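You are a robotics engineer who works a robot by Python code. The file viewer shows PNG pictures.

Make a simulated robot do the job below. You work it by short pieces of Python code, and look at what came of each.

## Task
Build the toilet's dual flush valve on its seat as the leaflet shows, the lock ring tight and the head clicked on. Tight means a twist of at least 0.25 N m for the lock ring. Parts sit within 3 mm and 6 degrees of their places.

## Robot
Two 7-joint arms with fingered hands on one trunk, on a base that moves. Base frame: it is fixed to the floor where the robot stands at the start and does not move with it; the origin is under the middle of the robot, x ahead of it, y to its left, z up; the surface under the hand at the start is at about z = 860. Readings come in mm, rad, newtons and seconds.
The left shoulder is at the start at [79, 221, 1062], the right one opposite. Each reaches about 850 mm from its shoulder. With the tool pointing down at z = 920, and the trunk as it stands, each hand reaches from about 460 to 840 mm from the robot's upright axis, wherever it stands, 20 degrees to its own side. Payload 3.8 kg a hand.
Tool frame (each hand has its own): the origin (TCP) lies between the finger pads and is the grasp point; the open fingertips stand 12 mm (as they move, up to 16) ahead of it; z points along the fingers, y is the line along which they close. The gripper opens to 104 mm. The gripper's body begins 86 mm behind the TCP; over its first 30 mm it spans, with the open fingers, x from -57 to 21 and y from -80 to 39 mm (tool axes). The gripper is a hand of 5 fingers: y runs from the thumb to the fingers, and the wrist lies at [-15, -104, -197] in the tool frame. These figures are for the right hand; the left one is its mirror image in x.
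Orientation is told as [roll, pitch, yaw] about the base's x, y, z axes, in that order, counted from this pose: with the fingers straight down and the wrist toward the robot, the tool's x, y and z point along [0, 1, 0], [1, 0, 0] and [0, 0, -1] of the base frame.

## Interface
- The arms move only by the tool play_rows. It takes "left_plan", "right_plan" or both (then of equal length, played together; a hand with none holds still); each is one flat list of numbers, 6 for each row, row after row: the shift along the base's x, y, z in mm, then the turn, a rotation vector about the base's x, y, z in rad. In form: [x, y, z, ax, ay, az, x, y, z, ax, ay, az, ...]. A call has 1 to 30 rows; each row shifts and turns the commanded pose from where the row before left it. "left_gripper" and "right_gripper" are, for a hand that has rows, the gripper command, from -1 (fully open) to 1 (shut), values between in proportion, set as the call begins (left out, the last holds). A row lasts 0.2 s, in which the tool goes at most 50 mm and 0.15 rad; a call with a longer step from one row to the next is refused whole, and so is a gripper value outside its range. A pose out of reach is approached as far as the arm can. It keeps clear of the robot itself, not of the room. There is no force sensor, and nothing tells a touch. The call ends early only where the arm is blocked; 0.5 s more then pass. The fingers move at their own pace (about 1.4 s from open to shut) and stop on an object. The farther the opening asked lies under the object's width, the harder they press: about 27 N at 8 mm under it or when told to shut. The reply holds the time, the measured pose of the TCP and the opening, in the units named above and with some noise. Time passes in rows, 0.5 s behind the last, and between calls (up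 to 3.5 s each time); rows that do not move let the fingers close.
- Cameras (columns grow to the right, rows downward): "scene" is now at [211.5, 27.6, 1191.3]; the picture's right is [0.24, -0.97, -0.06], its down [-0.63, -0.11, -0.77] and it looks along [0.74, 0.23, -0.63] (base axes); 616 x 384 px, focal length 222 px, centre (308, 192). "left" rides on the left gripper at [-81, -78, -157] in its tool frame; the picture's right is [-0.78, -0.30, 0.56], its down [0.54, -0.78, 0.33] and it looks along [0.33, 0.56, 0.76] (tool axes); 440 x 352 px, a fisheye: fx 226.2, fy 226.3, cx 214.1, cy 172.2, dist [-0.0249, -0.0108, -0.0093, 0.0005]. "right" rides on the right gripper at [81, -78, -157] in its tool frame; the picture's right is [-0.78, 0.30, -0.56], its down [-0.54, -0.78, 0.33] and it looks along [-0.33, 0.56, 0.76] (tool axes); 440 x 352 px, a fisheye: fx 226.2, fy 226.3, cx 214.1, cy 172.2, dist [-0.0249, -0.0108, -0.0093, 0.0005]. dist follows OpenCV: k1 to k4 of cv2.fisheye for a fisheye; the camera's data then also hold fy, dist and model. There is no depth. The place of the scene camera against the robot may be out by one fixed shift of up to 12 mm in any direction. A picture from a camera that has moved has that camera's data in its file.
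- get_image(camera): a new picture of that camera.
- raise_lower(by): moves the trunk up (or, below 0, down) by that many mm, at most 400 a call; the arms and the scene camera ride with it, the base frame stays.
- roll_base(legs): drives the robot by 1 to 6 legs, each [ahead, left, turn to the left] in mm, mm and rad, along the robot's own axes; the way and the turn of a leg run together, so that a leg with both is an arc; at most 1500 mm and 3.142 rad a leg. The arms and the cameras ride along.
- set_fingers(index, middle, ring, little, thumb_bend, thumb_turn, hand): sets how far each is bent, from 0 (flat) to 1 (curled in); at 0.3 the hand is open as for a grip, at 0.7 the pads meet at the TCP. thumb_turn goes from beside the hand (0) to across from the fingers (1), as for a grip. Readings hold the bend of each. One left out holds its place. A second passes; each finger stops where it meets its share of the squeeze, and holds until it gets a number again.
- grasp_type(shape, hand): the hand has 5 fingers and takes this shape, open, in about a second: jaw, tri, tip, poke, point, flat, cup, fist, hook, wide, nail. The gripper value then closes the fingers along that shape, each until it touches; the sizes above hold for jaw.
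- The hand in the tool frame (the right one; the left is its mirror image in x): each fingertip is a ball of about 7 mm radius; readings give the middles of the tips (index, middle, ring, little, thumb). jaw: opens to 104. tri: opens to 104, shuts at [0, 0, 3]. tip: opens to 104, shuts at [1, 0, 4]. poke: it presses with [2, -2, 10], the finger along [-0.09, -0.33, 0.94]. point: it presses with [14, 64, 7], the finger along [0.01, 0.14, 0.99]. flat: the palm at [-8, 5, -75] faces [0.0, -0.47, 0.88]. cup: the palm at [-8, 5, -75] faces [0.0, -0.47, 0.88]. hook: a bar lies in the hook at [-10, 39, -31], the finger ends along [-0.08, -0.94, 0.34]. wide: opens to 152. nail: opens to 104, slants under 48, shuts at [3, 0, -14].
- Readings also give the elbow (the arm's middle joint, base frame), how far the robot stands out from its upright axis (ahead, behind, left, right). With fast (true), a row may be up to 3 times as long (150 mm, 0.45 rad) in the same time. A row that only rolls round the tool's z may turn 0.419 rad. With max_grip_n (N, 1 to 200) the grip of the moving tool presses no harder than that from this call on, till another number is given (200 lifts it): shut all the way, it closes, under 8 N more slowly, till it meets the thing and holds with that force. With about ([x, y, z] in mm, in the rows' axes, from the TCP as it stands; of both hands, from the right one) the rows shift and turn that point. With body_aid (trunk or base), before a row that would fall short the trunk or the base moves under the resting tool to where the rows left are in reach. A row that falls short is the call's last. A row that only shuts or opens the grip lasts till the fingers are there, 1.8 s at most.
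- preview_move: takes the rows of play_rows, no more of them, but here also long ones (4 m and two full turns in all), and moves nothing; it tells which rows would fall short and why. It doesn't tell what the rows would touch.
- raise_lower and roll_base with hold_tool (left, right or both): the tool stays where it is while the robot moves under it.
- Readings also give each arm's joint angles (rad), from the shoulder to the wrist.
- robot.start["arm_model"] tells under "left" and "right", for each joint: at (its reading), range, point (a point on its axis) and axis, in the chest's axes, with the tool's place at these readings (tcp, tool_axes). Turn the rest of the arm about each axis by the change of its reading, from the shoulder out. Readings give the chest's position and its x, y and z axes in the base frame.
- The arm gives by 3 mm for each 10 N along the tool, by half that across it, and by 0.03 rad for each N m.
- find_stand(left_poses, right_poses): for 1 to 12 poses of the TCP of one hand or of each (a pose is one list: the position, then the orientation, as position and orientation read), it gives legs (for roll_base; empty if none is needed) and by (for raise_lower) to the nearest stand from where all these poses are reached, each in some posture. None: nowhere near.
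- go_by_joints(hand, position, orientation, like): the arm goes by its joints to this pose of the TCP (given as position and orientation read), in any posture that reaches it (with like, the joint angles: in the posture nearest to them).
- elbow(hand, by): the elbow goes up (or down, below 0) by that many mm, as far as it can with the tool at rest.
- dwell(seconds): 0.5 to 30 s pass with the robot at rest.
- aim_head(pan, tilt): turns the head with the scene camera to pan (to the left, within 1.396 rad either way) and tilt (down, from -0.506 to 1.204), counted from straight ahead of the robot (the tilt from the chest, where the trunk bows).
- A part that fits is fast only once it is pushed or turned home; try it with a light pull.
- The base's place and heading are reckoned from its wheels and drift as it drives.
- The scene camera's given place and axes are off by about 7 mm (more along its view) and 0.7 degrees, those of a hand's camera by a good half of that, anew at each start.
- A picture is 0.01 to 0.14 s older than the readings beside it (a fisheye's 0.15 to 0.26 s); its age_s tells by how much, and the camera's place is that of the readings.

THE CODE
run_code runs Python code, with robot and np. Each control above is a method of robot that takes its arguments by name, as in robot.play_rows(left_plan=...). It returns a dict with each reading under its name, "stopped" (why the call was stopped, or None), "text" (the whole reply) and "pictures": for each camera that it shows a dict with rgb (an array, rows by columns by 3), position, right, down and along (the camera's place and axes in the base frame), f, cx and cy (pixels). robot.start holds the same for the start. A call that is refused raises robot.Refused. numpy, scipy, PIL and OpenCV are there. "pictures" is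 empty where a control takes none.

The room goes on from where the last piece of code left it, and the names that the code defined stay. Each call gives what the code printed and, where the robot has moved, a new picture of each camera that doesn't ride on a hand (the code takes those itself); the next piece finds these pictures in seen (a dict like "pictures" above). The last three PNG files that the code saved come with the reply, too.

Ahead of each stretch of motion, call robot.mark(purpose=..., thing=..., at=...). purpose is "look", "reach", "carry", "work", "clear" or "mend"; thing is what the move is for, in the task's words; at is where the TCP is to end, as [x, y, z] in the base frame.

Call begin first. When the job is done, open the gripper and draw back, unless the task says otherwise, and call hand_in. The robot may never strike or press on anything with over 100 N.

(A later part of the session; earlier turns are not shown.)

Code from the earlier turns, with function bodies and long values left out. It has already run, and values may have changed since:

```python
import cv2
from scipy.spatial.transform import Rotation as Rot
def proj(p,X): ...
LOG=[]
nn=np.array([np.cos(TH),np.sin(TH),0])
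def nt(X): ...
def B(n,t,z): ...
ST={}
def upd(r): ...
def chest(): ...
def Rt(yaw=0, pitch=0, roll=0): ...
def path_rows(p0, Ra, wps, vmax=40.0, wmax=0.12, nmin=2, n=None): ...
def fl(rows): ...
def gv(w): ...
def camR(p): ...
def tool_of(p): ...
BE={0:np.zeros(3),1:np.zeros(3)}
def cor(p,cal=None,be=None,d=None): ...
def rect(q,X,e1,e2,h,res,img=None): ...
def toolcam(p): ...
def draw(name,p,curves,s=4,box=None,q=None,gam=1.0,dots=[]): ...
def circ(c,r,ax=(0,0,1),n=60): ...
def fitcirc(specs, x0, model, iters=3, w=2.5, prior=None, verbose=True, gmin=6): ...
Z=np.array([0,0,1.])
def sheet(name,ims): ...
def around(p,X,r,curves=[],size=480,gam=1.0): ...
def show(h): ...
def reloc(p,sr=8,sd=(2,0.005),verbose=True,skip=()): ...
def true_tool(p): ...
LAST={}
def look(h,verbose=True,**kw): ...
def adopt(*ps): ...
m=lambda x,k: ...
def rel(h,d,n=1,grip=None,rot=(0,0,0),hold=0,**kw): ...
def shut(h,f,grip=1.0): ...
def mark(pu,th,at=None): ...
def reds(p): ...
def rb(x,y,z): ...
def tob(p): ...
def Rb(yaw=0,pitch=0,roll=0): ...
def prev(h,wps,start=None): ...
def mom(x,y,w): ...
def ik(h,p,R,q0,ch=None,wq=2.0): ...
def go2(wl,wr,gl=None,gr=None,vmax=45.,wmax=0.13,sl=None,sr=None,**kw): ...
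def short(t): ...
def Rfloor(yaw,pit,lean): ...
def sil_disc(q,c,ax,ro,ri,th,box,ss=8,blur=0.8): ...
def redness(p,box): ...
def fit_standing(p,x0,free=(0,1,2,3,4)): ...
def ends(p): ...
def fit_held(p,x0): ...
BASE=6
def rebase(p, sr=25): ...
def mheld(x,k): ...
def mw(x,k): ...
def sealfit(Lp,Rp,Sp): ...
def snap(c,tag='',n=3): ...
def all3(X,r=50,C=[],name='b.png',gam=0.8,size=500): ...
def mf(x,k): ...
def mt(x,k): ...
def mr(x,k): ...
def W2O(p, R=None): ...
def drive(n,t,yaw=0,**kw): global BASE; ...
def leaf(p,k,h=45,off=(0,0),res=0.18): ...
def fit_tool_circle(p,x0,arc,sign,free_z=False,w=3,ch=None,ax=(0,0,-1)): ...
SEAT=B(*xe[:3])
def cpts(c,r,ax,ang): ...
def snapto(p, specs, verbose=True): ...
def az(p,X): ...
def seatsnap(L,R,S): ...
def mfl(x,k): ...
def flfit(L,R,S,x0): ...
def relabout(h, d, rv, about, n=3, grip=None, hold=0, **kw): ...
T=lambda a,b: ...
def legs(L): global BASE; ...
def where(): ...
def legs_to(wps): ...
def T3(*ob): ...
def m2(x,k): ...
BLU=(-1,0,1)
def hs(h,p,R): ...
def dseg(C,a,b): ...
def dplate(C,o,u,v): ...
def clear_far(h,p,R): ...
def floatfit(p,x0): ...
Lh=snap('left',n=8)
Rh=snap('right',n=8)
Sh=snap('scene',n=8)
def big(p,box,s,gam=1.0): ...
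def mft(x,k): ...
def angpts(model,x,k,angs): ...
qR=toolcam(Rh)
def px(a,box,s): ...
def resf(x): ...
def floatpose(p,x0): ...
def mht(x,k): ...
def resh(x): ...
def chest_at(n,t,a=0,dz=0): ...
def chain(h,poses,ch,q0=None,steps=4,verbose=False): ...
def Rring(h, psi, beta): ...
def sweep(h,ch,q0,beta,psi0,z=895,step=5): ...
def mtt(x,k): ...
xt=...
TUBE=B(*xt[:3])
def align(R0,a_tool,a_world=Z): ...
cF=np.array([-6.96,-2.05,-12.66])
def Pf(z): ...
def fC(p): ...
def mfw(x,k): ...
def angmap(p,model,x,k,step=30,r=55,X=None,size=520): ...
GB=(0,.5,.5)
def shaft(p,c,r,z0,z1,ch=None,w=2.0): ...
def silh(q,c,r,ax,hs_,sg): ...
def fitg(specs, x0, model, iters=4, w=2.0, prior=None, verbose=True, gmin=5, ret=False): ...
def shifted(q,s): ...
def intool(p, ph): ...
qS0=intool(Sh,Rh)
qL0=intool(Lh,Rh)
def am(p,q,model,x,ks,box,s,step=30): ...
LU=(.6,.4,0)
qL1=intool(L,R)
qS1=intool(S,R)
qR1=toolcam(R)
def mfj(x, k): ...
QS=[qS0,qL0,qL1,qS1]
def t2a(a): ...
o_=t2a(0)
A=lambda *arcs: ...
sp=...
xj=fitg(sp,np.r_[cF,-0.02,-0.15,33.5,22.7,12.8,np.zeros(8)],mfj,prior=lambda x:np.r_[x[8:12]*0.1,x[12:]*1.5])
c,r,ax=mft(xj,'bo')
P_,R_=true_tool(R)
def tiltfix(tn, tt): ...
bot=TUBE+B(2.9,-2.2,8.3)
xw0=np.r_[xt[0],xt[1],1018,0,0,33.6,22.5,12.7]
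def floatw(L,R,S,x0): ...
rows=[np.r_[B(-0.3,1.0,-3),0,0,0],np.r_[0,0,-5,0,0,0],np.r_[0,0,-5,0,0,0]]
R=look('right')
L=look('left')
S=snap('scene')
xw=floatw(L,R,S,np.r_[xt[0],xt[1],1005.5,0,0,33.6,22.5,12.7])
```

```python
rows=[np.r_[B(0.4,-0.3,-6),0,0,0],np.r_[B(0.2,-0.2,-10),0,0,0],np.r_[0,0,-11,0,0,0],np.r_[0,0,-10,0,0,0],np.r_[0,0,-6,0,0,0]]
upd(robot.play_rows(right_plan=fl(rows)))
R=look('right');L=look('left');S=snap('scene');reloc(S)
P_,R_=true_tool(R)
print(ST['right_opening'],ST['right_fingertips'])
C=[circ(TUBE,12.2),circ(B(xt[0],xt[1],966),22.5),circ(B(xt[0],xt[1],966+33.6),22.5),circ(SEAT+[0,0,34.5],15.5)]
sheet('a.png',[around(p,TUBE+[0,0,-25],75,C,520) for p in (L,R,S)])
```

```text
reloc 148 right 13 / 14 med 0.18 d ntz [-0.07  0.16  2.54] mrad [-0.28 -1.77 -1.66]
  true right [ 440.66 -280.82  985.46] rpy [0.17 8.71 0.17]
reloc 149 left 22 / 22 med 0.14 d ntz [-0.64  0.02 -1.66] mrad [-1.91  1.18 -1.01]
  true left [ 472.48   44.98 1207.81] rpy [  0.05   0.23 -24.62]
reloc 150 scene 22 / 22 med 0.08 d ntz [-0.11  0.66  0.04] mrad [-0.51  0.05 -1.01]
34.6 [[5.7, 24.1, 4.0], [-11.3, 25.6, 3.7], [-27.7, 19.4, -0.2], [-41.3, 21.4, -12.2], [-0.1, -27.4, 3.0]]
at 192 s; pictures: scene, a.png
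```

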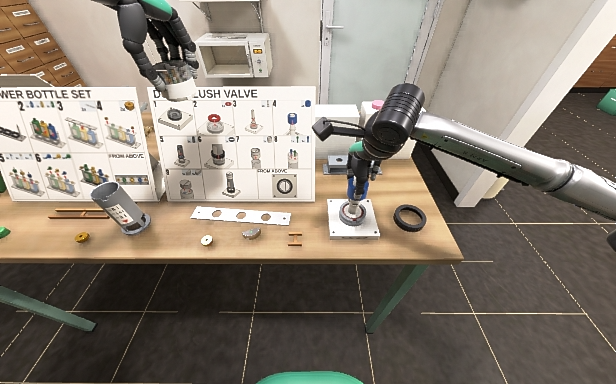

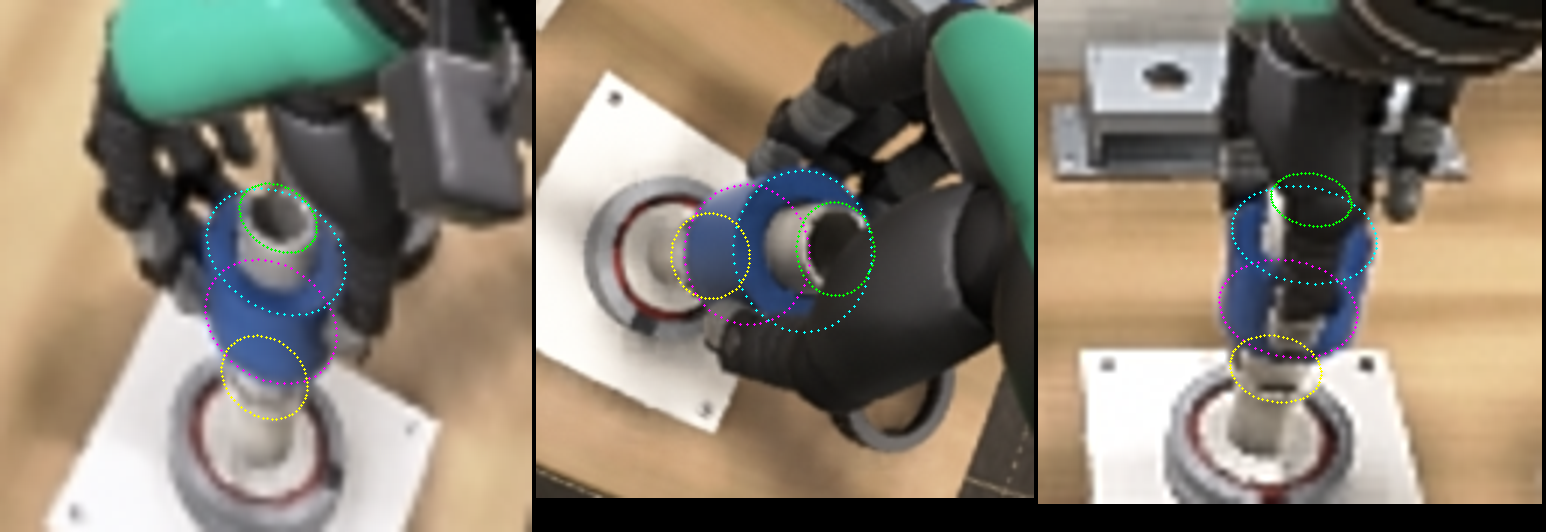

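```python
rows=[np.r_[B(-0.3,0.2,-7),0,0,0],np.r_[0,0,-9,0,0,0],np.r_[0,0,-6,0,0,0]]
upd(robot.play_rows(right_plan=fl(rows)))
R=look('right');print(ST['right_opening'])
mark('clear','float',B(440,-281,1065))
rows=[np.zeros(6)]*2+[np.r_[0,0,z,0,0,0] for z in (10,25,35,30)]
upd(robot.play_rows(right_plan=fl(rows),right_gripper=gv(75)))
R=look('right');L=look('left');S=snap('scene');reloc(S)
C=[circ(TUBE,12.2),circ(B(xt[0],xt[1],935),22.5),circ(B(xt[0],xt[1],935+33.6),22.5)]
sheet('a.png',[around(p,TUBE+[0,0,-55],85,C,520) for p in (L,R,S)])
```

```text
reloc 151 right 10 / 10 med 0.13 d ntz [-0.79  0.95  0.34] mrad [-0.39  0.13 -0.19]
  true right [ 439.41 -279.8   961.57] rpy [0.13 8.77 0.23]
34.6
reloc 152 right 16 / 17 med 0.08 d ntz [ -0.92   0.39 -10.83] mrad [-0.51 -1.56 -1.39]
  true right [ 439.83 -279.66 1049.19] rpy [0.19 8.67 0.13]
reloc 153 left 23 / 23 med 0.1 d ntz [-0.48 -0.11 -1.52] mrad [-1.75  1.65 -1.29]
  true left [ 472.48   45.09 1207.92] rpy [  0.05   0.25 -24.63]
reloc 154 scene 23 / 23 med 0.07 d ntz [-0.33  0.91 -0.23] mrad [-0.88 -0.64 -0.96]
at 196 s; pictures: scene, a.png
```

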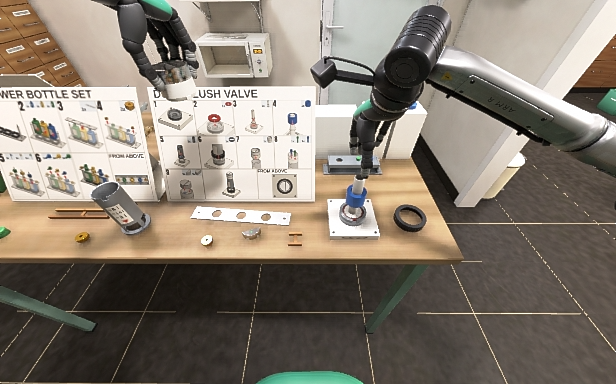

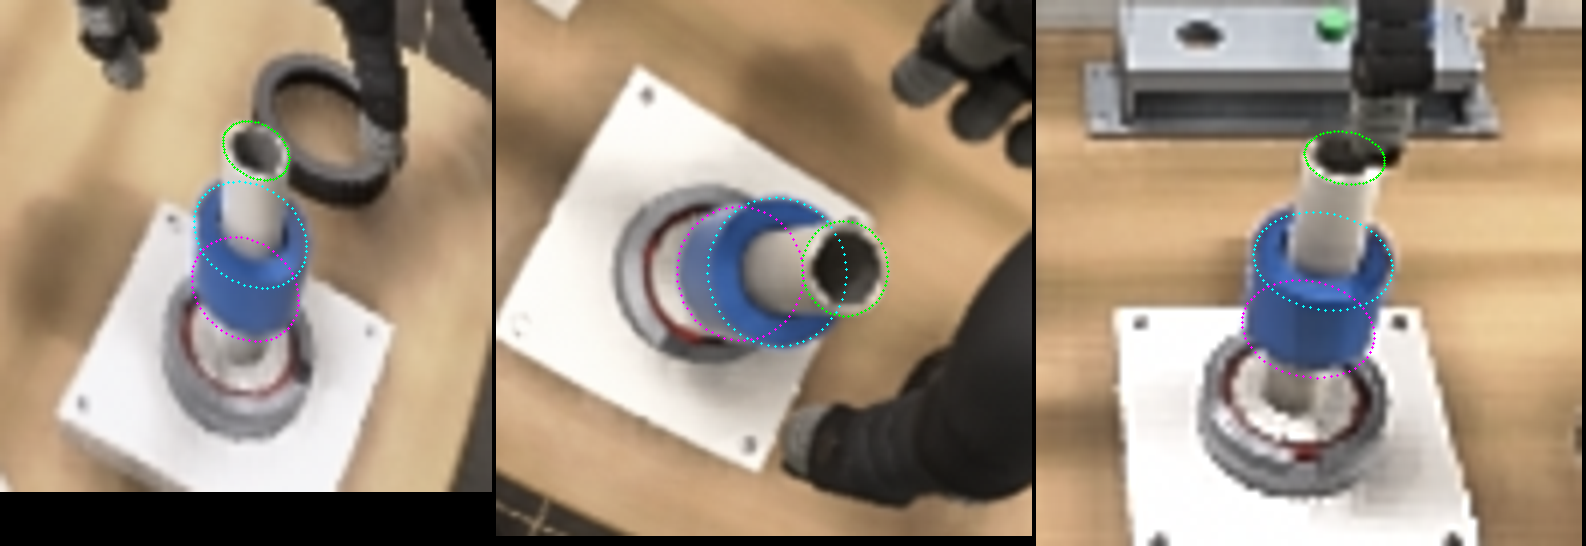

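```python
R=look('right');L=look('left');S=snap('scene');reloc(S)
sp=[(L,'to',dict(arc=[(215,240),(320,400)],ch=BLU,sign=-1)),(L,'to',dict(arc=(50,160),ch=GB,sign=-1)),(L,'bo',dict(arc=(25,160),ch=LU,sign=1)),(L,'bo',dict(side=(-1,1,30),ch=BLU,sign=-1)),(L,'bo',dict(side=(1,1,30),ch=BLU,sign=-1)),
    (R,'to',dict(arc=[(340,400),(200,260)],ch=BLU,sign=-1)),(R,'bo',dict(arc=(65,190),ch=BLU,sign=-1)),
    (S,'to',dict(arc=[(30,90),(250,300)],ch=LU,sign=1)),(S,'bo',dict(arc=[(110,220)],ch=LU,sign=1)),(S,'bo',dict(side=(-1,0,28),ch=BLU,sign=-1)),(S,'bo',dict(side=(1,0,28),ch=BLU,sign=-1))]
xw=fitg(sp,np.r_[xt[0],xt[1],937,0,0,33.6,22.5,12.7],mfw,w=1.5,prior=lambda x:[(x[5]-33.6)*3,(x[6]-22.5)*1,(x[7]-12.8)*1,x[3]*300,x[4]*300])
xt2=fitcirc([(R,'i',dict(sign=1)),(L,'i',dict(sign=1)),(S,'i',dict(sign=1))],xt,mtt,prior=lambda x:[(x[3]-12.2)])
HOU=B(430,271,860)
sheet('a.png',[around(p,HOU+[0,0,65],100,[circ(HOU+[0,0,135],28),circ(HOU,30)],700) for p in (L,S)])
# the tube's collar before the float went on
sheet('b.png',[around(p,B(440,-288,930),50,[circ(B(440,-287.6,xw[2]),15.5)],500) for p in (LOG[137],LOG[136],LOG[143])])
```

```text
reloc 155 right 16 / 17 med 0.08 d ntz [ -0.92   0.36 -10.85] mrad [-0.46 -1.61 -1.33]
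  true right [ 439.84 -279.67 1049.17] rpy [0.2  8.67 0.14]
reloc 156 left 23 / 23 med 0.09 d ntz [-0.5  -0.12 -1.52] mrad [-1.74  1.59 -1.27]
  true left [ 472.46   45.09 1207.92] rpy [  0.05   0.25 -24.63]
reloc 157 scene 23 / 23 med 0.07 d ntz [-0.33  0.91 -0.23] mrad [-0.89 -0.64 -0.95]
 fit [ 439.07 -286.62  939.64   -0.     -0.     33.99   22.13   12.8 ] l:to(21,-0.00,0.12) l:to(9,-0.13,0.13) l:bo(26,-0.00,0.12) l:bo|(15,+0.25,0.25) l:bo|(15,+0.76,0.76) r:to(24,-0.06,0.12) r:bo(21,+0.00,0.13) s:to(22,+0.00,0.12) s:bo(19,-0.13,0.13) s:bo|(14,+0.00,0.12) s:bo|(14,+0.06,0.12)
 fit [ 440.24 -287.61 1013.93   12.2     9.42] [(155, 'i', 72, 0.22), (156, 'i', 72, 0.24), (157, 'i', 60, 0.24)]
at 196 s; pictures: a.png, b.png
```

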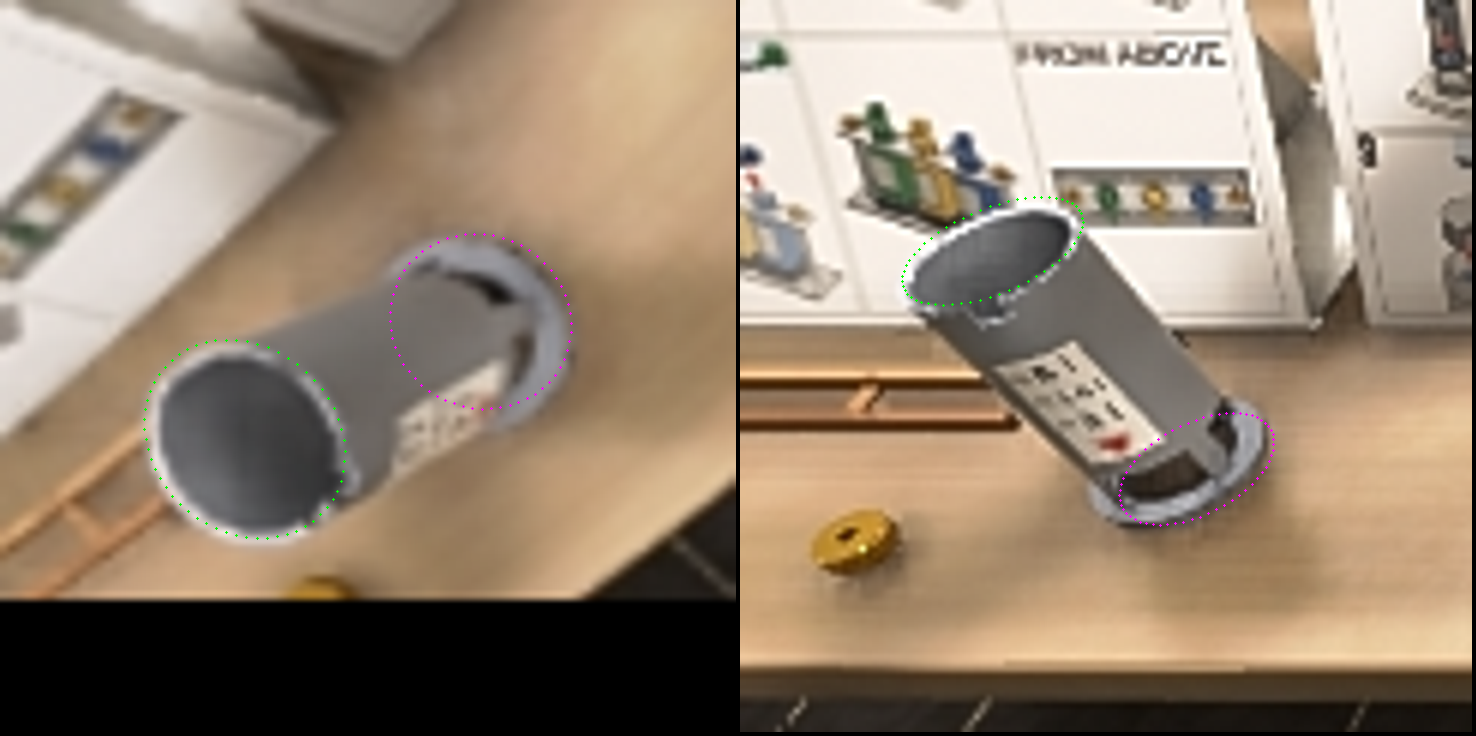

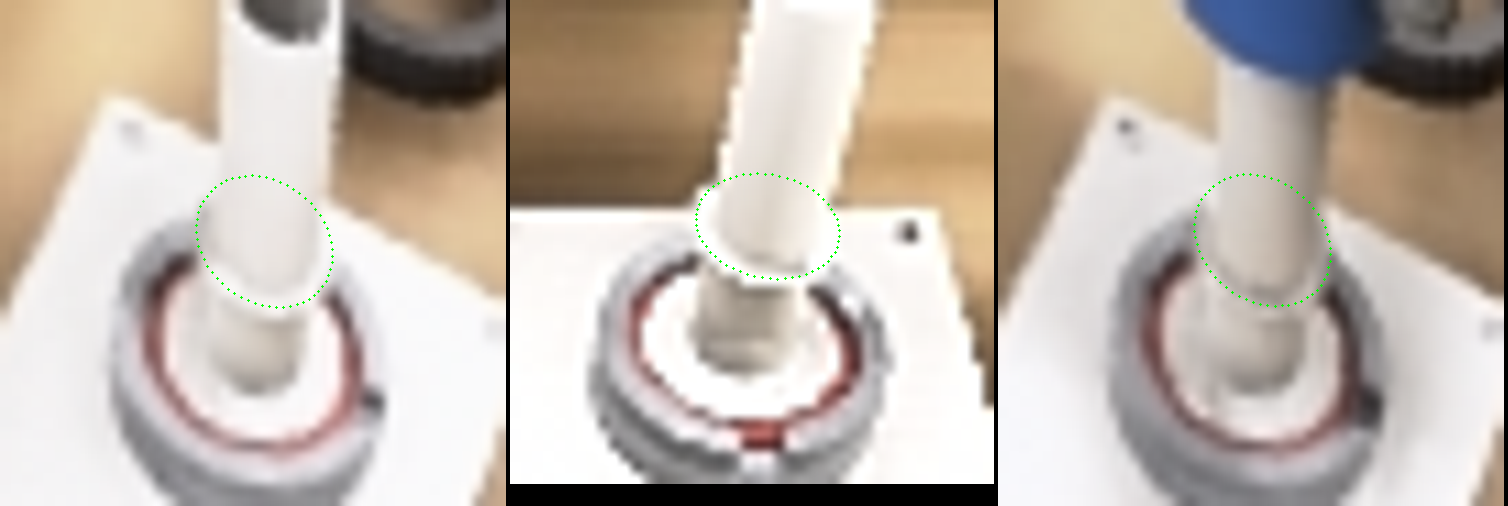

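```python
for c in ('right','left','scene'):
    for i in range(3):
        r=robot.get_image(camera=c);p=r['pictures'][c];print(c,p.get('age_s'),r.get('clock'),nt(p['position']))
Pr,Rr=tool_of(R);q=cor(R,d=np.zeros(6));c=toolcam(R);Rw=camR(q)@camR(c).T;Pw=q['position']-Rw@c['position']
Ptrue,Rtrue=true_tool(R);T=np.array(ST['right_fingertips']);print(T,ST['right_position'])
C=[np.vstack([circ(P+Rr_@t,7,P+Rr_@t-cor(S)['position'],20) for t in T[[0,1,4]]]) for P,Rr_ in((Pw,Rw),(Ptrue,Rtrue))]
C2=[np.vstack([circ(P+Rr_@t,7,P+Rr_@t-cor(L)['position'],20) for t in T[[0,1,4]]]) for P,Rr_ in((Pw,Rw),(Ptrue,Rtrue))]
sheet('a.png',[around(S,Pw,80,C,700,0.6),around(L,Pw,80,C2,700,0.6)])
```

```text
right 0.239 None [ 413.76 -208.88 1227.6 ]
right 0.239 None [ 413.76 -208.88 1227.6 ]
right 0.239 None [ 413.76 -208.88 1227.6 ]
left 0.211 None [ 401.42   -5.41 1367.  ]
left 0.211 None [ 401.42   -5.41 1367.  ]
left 0.211 None [ 401.42   -5.41 1367.  ]
scene 0.025 None [ 107.73 -170.98 1348.4 ]
scene 0.025 None [ 107.73 -170.98 1348.4 ]
scene 0.025 None [ 107.73 -170.98 1348.4 ]
[[  5.3  45.5   3.8]
 [-12.7  44.8   3.5]
 [-26.8  45.3  -0.2]
 [-42.6  46.3 -14.4]
 [  0.1 -45.2   2.7]] [533.2, -129.0, 1060.8]
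at 196 s; pictures: a.png
```

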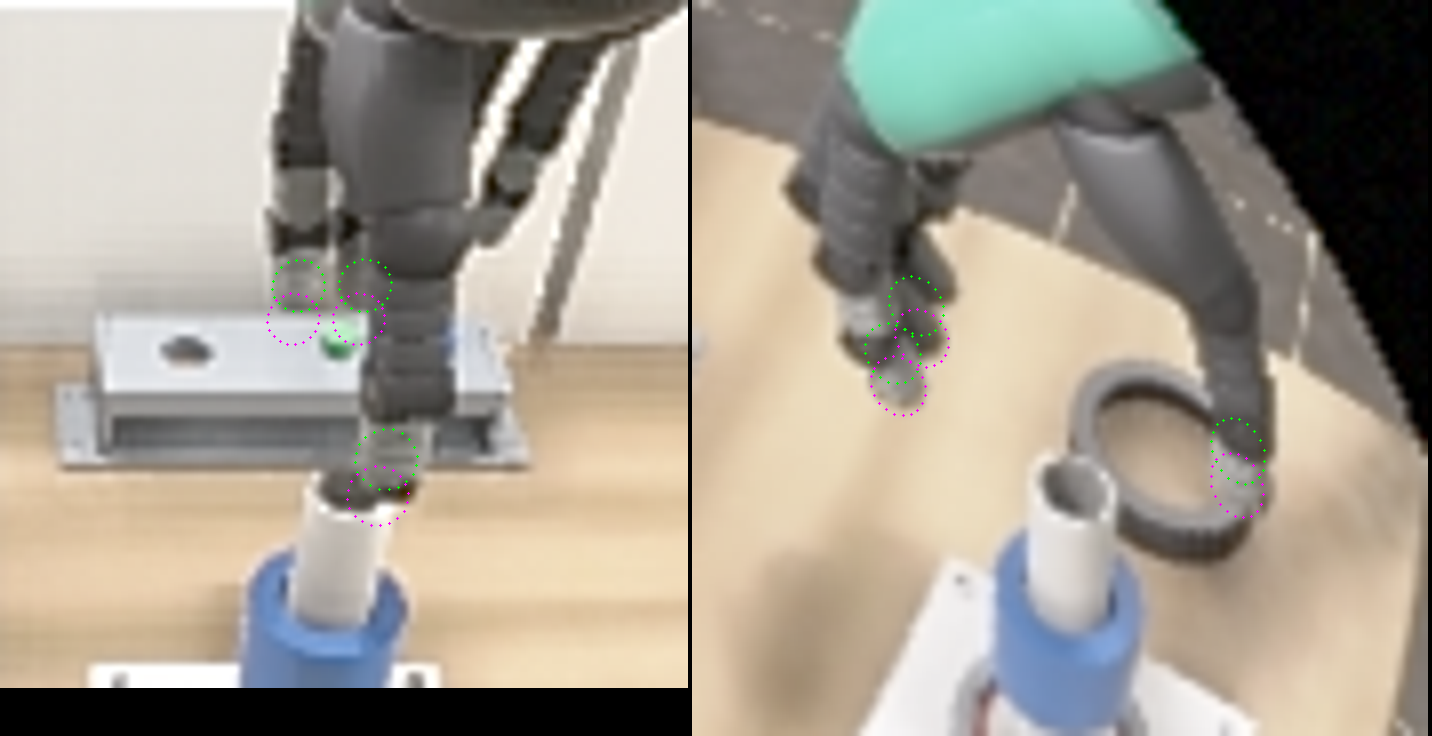

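```python
def mho(x,k):
    z,r={'to':(x[2],x[3]),'ti':(x[2],x[4]),'ft':(x[5],x[6]),'fb':(x[7],x[6])}[k];return B(x[0],x[1],z),r,Z
x0=np.array([428,272,994,28,25.3,870,33,866])
sheet('a.png',[angmap(p,mho,x0,['to','ft'],X=HOU+[0,0,65],r=100,size=750) for p in (L,S)])
Rl=LOG[138];Ll=LOG[137]
sheet('b.png',[leaf(Ll,'lf_s6',48,res=0.2),leaf(Rl,'lf_s6',48,res=0.2),leaf(Rl,'lf_s7',48,res=0.2)])
```

```text
at 196 s; pictures: a.png, b.png
```

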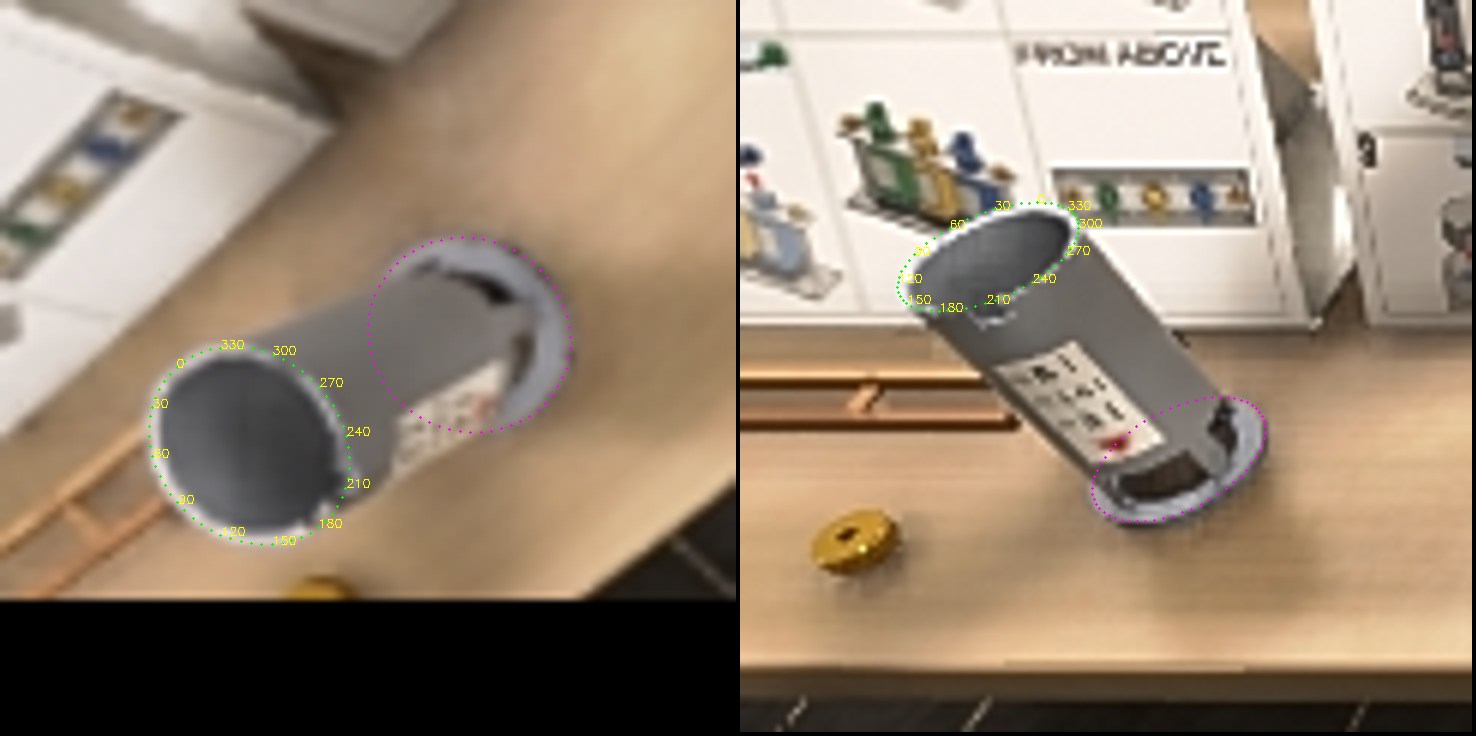

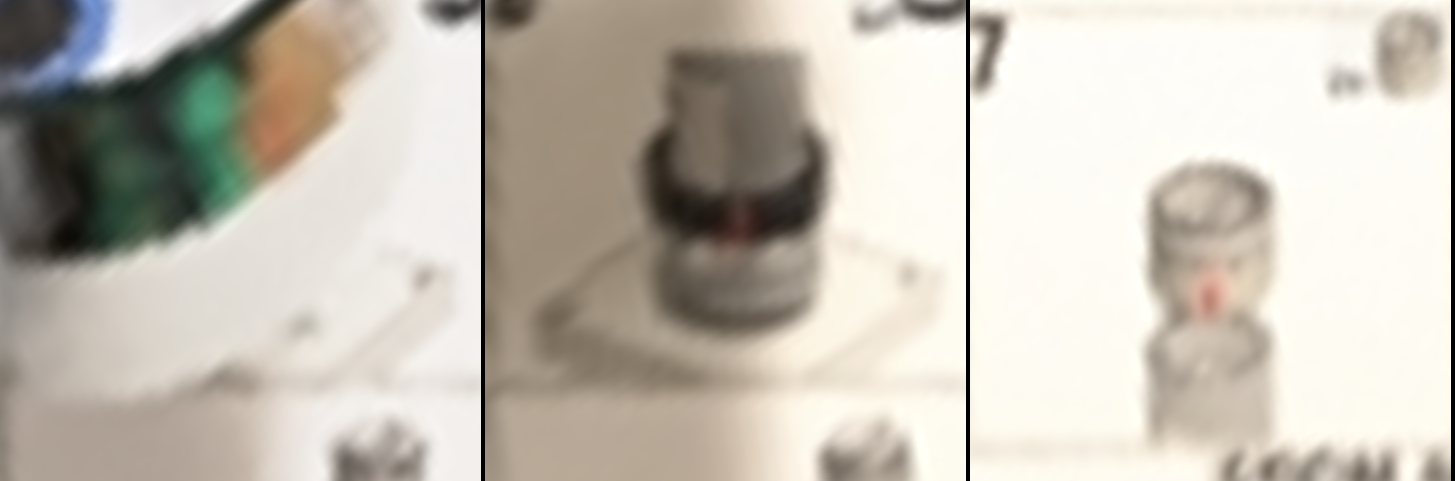

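```python
sp=[(L,'ti',dict(arc=(220,520),sign=1)),(L,'to',dict(arc=[(250,330),(60,150)],sign=-1)),(S,'ti',dict(arc=(290,480),sign=1)),(L,'ft',dict(arc=(190,330),ch=BLU,sign=-1)),(S,'fb',dict(arc=(160,290),sign=1,ch=LU)),(S,'fb',dict(side=(1,25,120),sign=1,ch=LU,step=4))]
mho2=lambda x,k:(B(x[0],x[1],x[7]),x[3],Z) if k=='wall' else mho(x,k)
sp[-1]=(S,'wall',sp[-1][2]);sp.append((S,'wall',dict(side=(-1,25,120),sign=1,ch=LU,step=4)))
xho=fitg(sp,x0,mho2,prior=lambda x:[(x[5]-x[7]-4)*2,(x[6]-33)*0.5])
def unroll(p,c,r,z0,z1,a0=90,a1=270,res=0.15,q=None):
    q=q or cor(p);a=np.radians(np.arange(a0,a1,np.degrees(res/r)));z=np.arange(z1,z0,-res);A_,Z_=np.meshgrid(a,z)
    P=np.array(c)*[1,1,0]+r*(np.cos(A_)[...,None]*nn+np.sin(A_)[...,None]*np.cross(Z,nn))+Z_[...,None]*Z
    uv=proj(q,P.reshape(-1,3)).astype(np.float32);im=np.clip(cv2.remap(p['f32'].astype(np.float32),uv[:,0].reshape(A_.shape),uv[:,1].reshape(A_.shape),cv2.INTER_CUBIC),0,255).astype(np.uint8)
    for d in range(int(np.ceil(a0/10))*10,int(a1),10):
        u=int(np.radians(d-a0)*r/res);cv2.line(im,(u,0),(u,8),(255,0,255),1)
        if d%30==0: cv2.putText(im,str(d),(u-12,22),0,0.45,(255,0,255),1)
    return im
def topview(p,c,h=42,res=0.16,q=None,gam=1.0,rays=()):
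    q=q or cor(p);im=rect(q,np.array(c),-np.cross(Z,nn),-nn,h,res,img=p['f32'].astype(np.float32));im=(255*(np.clip(im,0,255)/255)**gam).astype(np.uint8);m=im.shape[0]/2
    for a in rays: cv2.line(im,(int(m),int(m)),(int(m-np.sin(np.radians(a))*m),int(m-np.cos(np.radians(a))*m)),(0,255,0),1)
    return im
HC=B(xho[0],xho[1],0)
sheet('a.png',[unroll(p,HC,xho[3],860,1005,120,300,0.2) for p in (L,S)])
sheet('b.png',[topview(p,SEAT,rays=(180,)) for p in (LOG[148],LOG[151],LOG[136])])
```

```text
fit [429.01 274.39 990.68  27.91  25.09 865.05  33.39 861.21] l:ti(60,-0.00,0.12) l:to(31,-0.51,0.51) s:ti(38,+0.06,0.24) l:ft(28,-0.00,0.13) s:fb(26,+0.17,0.42) s:wall|(23,+0.25,0.25) s:wall|(24,+0.11,0.17)
at 196 s; pictures: a.png, b.png
```

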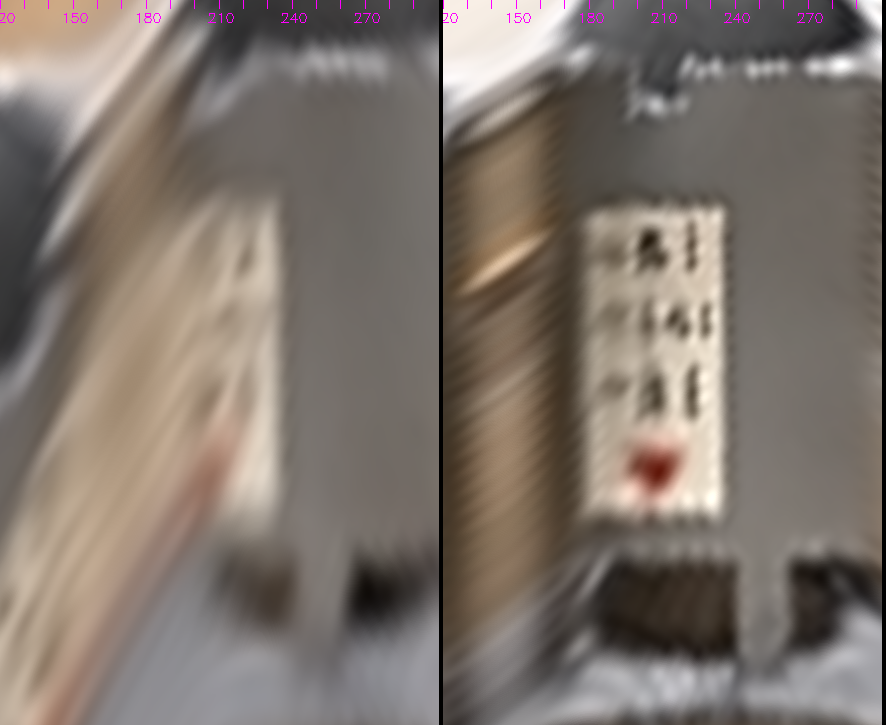

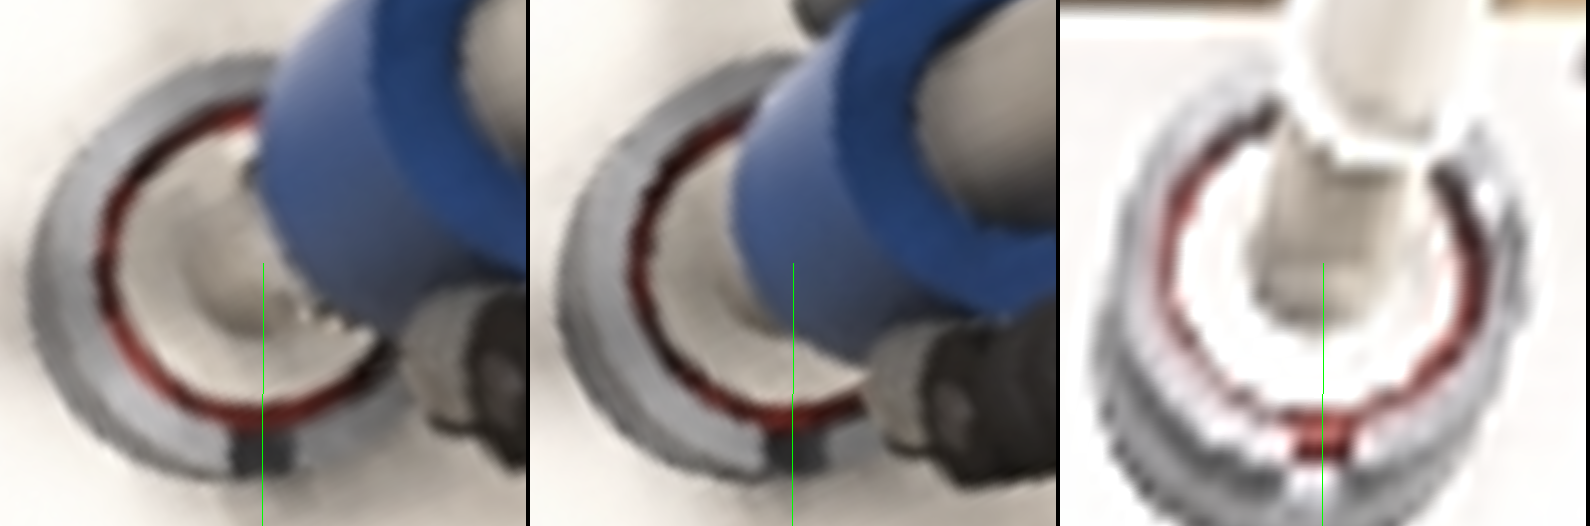

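```python
HT=B(xho[0],xho[1],xho[2])
ch=chest_at(-44,190)
o=chain('right',[(HT+[0,0,40],Rt(47)),(HT+[0,0,-25],Rt(47)),(B(440,75,1140),Rt(20))],ch,verbose=True)
o=chain('right',[(B(440,-288,1140),Rt(20)),(B(440,-288,1005),Rt(20))],chest(),verbose=True)
mark('reach','housing',HT+[0,0,-25])
drive(-44,185,0)
S=snap('scene');rebase(S,25);reloc(S);where()
L=look('left');R=look('right')
sheet('a.png',[angmap(p,mho,xho,['to','ft'],X=HOU+[0,0,65],r=100,size=520) for p in (L,R,S)])
```

```text
[ 429.  274. 1031.] (np.float64(0.0), np.float64(0.33), 7) [ 1.32  0.36 -1.22  1.74 -2.12  1.27 -2.67] elb [ 252. -109. 1146.]
[429. 274. 966.] (np.float64(0.0), np.float64(0.33), 7) [ 1.22  0.38 -1.29  1.72 -2.22  1.16 -2.67] elb [ 241. -113. 1118.]
[ 440.   75. 1140.] (np.float64(0.0), np.float64(0.47), 6) [ 1.42  0.82 -0.98  1.99 -1.97  1.53 -2.45] elb [ 194. -229. 1194.]
[ 440. -288. 1140.] (np.float64(0.0), np.float64(0.42), 4) [ 1.39  0.85 -0.95  2.09 -1.96  1.56 -2.41] elb [ 209. -598. 1191.]
[ 440. -288. 1005.] (np.float64(0.0), np.float64(0.36), 4) [ 1.13  0.94 -1.1   2.16 -2.23  1.3  -2.37] elb [ 177. -614. 1143.]
base [-46.36 180.26] -0.6337241088112547
base 15 [-37.    -3.42] 30.587598847157786 22 0.0798172695962478
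reloc 158 scene 22 / 22 med 0.09 d ntz [-0.99  0.7   0.01] mrad [-0.98 -0.79  0.32]
base [-44.95 180.03] -0.6
reloc 159 left 11 / 11 med 0.09 d ntz [-0.81 -3.65  0.21] mrad [-2.6   0.29 -0.75]
  true left [ 479.55  384.   1207.4 ] rpy [ -0.15   0.15 -25.81]
reloc 160 right 8 / 8 med 0.21 d ntz [ 1.09 -6.4  -1.66] mrad [-4.72  5.77 -5.32]
  true right [ 440.75   58.07 1060.35] rpy [-0.38  9.01 -1.39]
at 198 s; pictures: scene, a.png
```

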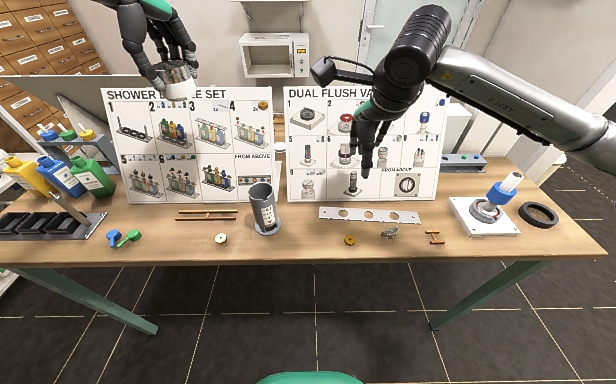

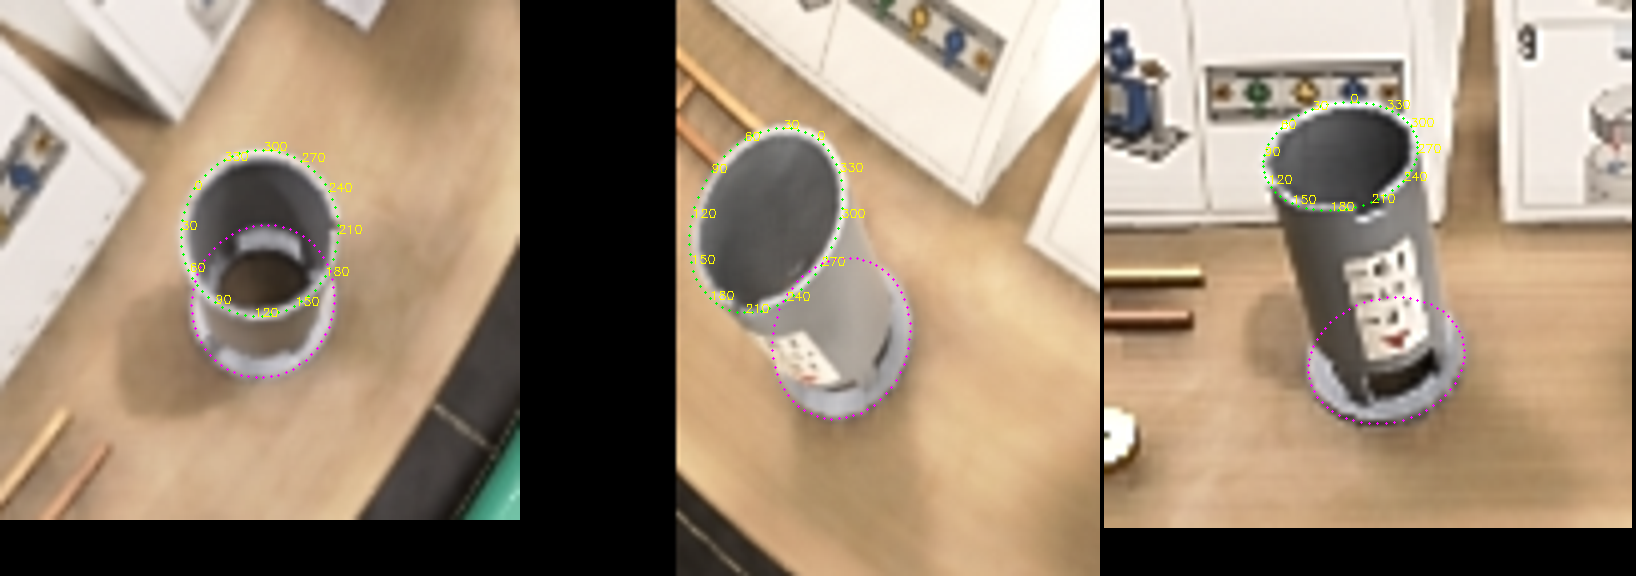

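```python
L0,S0=LOG[156],LOG[157]
sp=[(L,'ti',dict(arc=[(220,400)],sign=1)),(L,'to',dict(arc=[(230,390)],sign=-1)),(R,'ti',dict(arc=(240,540),sign=1)),(R,'to',dict(arc=[(300,540)],sign=-1)),(S,'ti',dict(arc=(240,540),sign=1)),
 (L,'ft',dict(arc=(60,180),ch=BLU,sign=-1)),(R,'ft',dict(arc=(180,340),ch=BLU,sign=-1)),(S,'ft',dict(arc=(100,290),sign=-1,ch=(0,0,1))),(S,'wall',dict(side=(1,25,120),sign=1,ch=LU,step=4)),(S,'wall',dict(side=(-1,25,120),sign=1,ch=LU,step=4)),
 (L0,'ti',dict(arc=(220,520),sign=1)),(S0,'ti',dict(arc=(290,480),sign=1)),(S0,'wall',dict(side=(1,25,120),sign=1,ch=LU,step=4)),(S0,'wall',dict(side=(-1,25,120),sign=1,ch=LU,step=4))]
xho=fitg(sp,xho,mho2,prior=lambda x:[(x[5]-x[7]-4)*2,(x[6]-33)*0.5])
HC=B(xho[0],xho[1],0);HT=B(*xho[:3])
sheet('a.png',[unroll(p,HC,xho[3],850,1005,120,300,0.2) for p in (S,R)]+[topview(L,HT,rays=(207,))])
```

```text
fit [429.83 274.24 990.11  28.14  25.04 867.98  34.33 863.98] l:ti(36,+0.24,0.24) l:to(32,-0.06,0.13) r:ti(60,-0.26,0.38) r:to(48,-0.18,0.26) s:ti(60,-0.00,0.13) l:ft(24,-0.24,0.24) r:ft(32,-0.13,0.25) s:ft(37,+0.25,0.25) s:wall|(24,+0.50,0.50) s:wall|(24,+0.13,0.13) l:ti(60,+0.11,0.25) s:ti(38,+0.01,0.13) s:wall|(24,+0.62,0.75) s:wall|(24,-0.12,0.13)
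at 198 s; pictures: a.png
```

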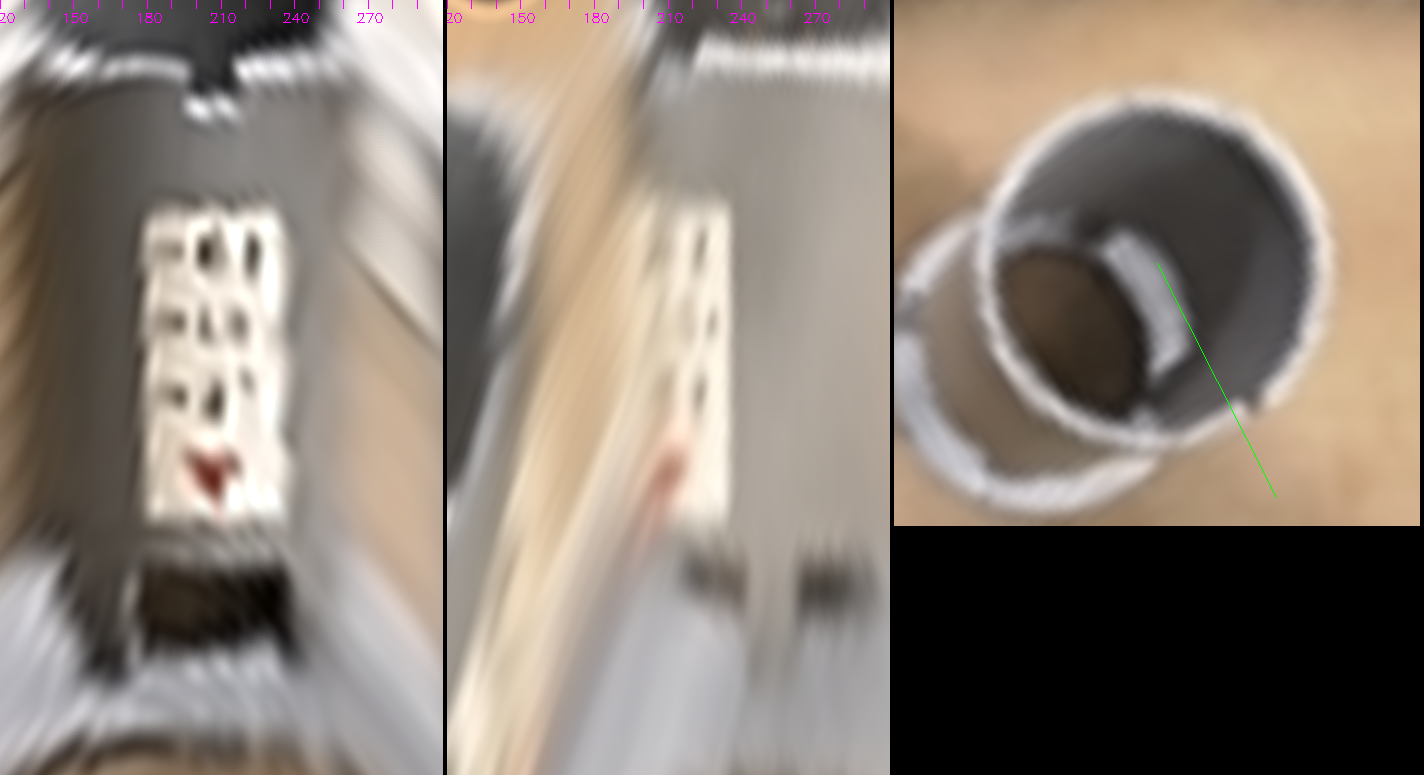

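```python
def tpose(h):
    p=dict(robot.get_image(camera=h)['pictures'][h]);p.update(cam=h,base=BASE,rd=dict(ST),d=None);return true_tool(p)
def gov(h,wps,grip=None,vmax=40.,wmax=0.12,nmin=2,pre=True,start=None,hold=1,lk=True,**kw):
    # like go, but from the pose that the last look found; a hold at the end lets the hand pictures catch up
    if isinstance(wps,tuple): wps=[wps]
    p0,Ra=start or true_tool(LAST[h]); rows=np.vstack([path_rows(p0,Ra,wps,vmax,wmax,nmin),np.zeros((hold,6))])
    for i in range(0,len(rows),30):
        a={h+'_plan':fl(rows[i:i+30])}
        if pre:
            t=robot.preview_move(**a)['text']
            if 'short' in t.split('\n')[0]: print('PREVIEW:',t); return None
        if grip is not None: a[h+'_gripper']=float(grip)
        r=upd(robot.play_rows(**a,**kw))
        if r['stopped']: break
    show(h)
    if not lk: return r
    p=look(h);T=true_tool(p)
    print('  err ntz',nt(T[0]-wps[-1][0]),'deg',np.degrees(nt(Rot.from_matrix(T[1]@wps[-1][1].T).as_rotvec())));return p
RG=Rt(47);PG=HT+[0,0,-25]+RG@np.array([5.,0,0])
R=gov('right',[(PG+B(0,-35,80),Rt(40,1)),(PG+[0,0,48],RG)],grip=gv(88),start=tpose('right'))
L=look('left');S=snap('scene');reloc(S)
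P_,R_=true_tool(R);print('housing top in tool',R_.T@(HT-P_))
sheet('a.png',[around(p,HT,90,[circ(HT,28),circ(HT-[0,0,122],34)],520) for p in (L,R,S)])
```

```text
right ntz [ 458.34  264.55 1011.84] rpy [ 0.58 -0.11 45.21] open 88.6 q [1.293, 0.344, -1.255, 1.763, -2.161, 1.243, -2.625] elb [ 280.15 -124.35 1138.5 ] t 200.6
reloc 161 right 3 / 3 med 0.16 d ntz [-1.04 -0.96 -0.32] mrad [-1.01  1.29 -0.96]
  true right [ 417.42  274.01 1011.38] rpy [ 0.59 -0.02 46.91]
  err ntz [-8.76 -3.65 -1.73] deg [ 0.42  0.42 -0.09]
reloc 162 left 10 / 10 med 0.08 d ntz [-0.83  1.58  0.5 ] mrad [-0.28  1.9   2.41]
  true left [ 478.94  386.13 1208.93] rpy [  0.12   0.25 -25.74]
reloc 163 scene 14 / 14 med 0.1 d ntz [-1.2  -0.22  0.48] mrad [-0.12 -0.37  1.63]
housing top in tool [-9.12  8.65 21.18]
at 201 s; pictures: scene, a.png
```

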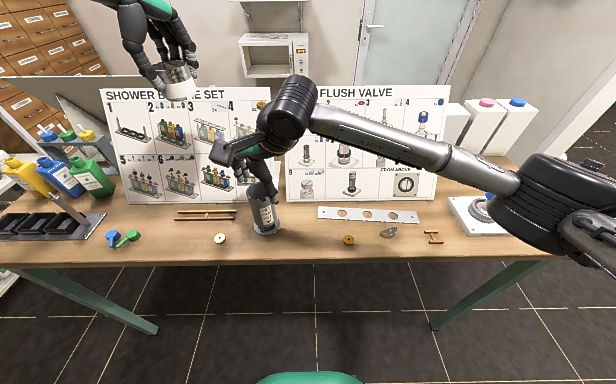

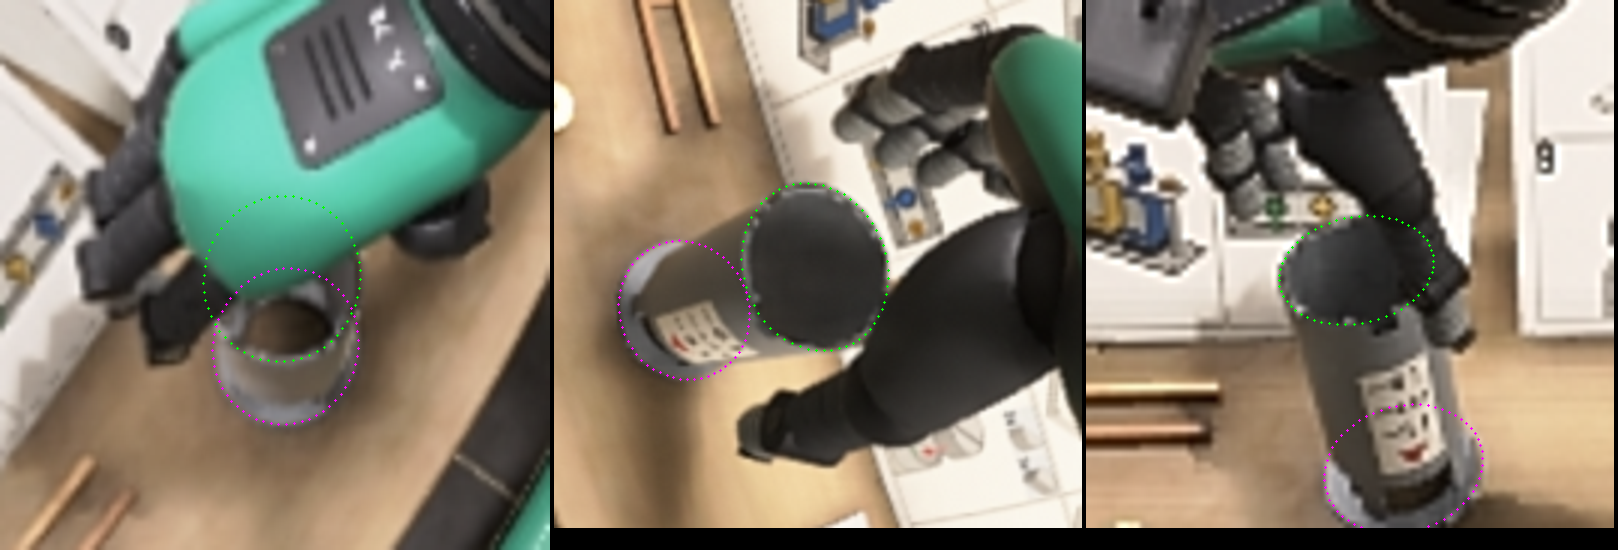

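```python
def O(rows):
    # rows in true axes -> odometry axes
    Rz=Rot.from_euler('z',-BE[BASE][2]).as_matrix();rows=np.atleast_2d(np.array(rows,float));return np.c_[rows[:,:3]@Rz.T,rows[:,3:]@Rz.T]
def play(h,rows,grip=None,hold=0,**kw):
    rows=np.vstack([O(rows),np.zeros((hold,6))]);a={h+'_plan':fl(rows)}
    if grip is not None: a[h+'_gripper']=float(grip)
    return upd(robot.play_rows(**a,**kw))
def gov(h,wps,grip=None,vmax=40.,wmax=0.12,nmin=2,pre=True,start=None,hold=1,lk=True,**kw):
    if isinstance(wps,tuple): wps=[wps]
    p0,Ra=start or true_tool(LAST[h]); rows=np.vstack([O(path_rows(p0,Ra,wps,vmax,wmax,nmin)),np.zeros((hold,6))])
    for i in range(0,len(rows),30):
        a={h+'_plan':fl(rows[i:i+30])}
        if pre:
            t=robot.preview_move(**a)['text']
            if 'short' in t.split('\n')[0]: print('PREVIEW:',t); return None
        if grip is not None: a[h+'_gripper']=float(grip)
        r=upd(robot.play_rows(**a,**kw))
        if r['stopped']: break
    print(h,'open',ST[h+'_opening'],'q',ST[h+'_joint angles'],'t',ST['clock'])
    if not lk: return r
    p=look(h);T=true_tool(p)
    print('  err ntz',nt(T[0]-wps[-1][0]),'deg',np.degrees(nt(Rot.from_matrix(T[1]@wps[-1][1].T).as_rotvec())));return p
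R=gov('right',[(PG+[0,0,30],RG),(PG,RG)],vmax=20,hold=0,lk=False)
shut('right',18)
R=look('right');L=look('left');S=snap('scene');reloc(S)
P_,R_=true_tool(R);print('housing top in tool',R_.T@(HT-P_))
sheet('a.png',[around(p,HT-[0,0,50],100,[circ(HT,28),circ(HT-[0,0,122],34)],520) for p in (L,R,S)])
```

```text
right open 88.6 q [1.237, 0.337, -1.318, 1.707, -2.232, 1.154, -2.637] t 201.7
open 48.0 [[5.6, 30.5, 4.1], [-10.2, 29.5, 4.7], [-26.9, 24.5, 0.2], [-42.9, 43.2, -12.4], [0.5, -34.4, 2.3]] [0.52, 0.52, 0.57, 0.44, 0.5, 1.0]
reloc 164 right 2 / 2 med 0.04 d ntz [-1.29  0.09 -0.45] mrad [-0.46  2.8   1.3 ]
  true right [426.82 275.96 963.4 ] rpy [-0.05  0.09 46.91]
reloc 165 left 11 / 11 med 0.07 d ntz [-1.07  1.73  1.13] mrad [0.43 1.58 2.14]
  true left [ 478.86  386.41 1209.51] rpy [  0.16   0.26 -25.76]
reloc 166 scene 16 / 16 med 0.08 d ntz [-0.83  0.69  0.79] mrad [-0.73  0.26  0.28]
housing top in tool [ -3.39   0.76 -26.71]
at 204 s; pictures: scene, a.png
```

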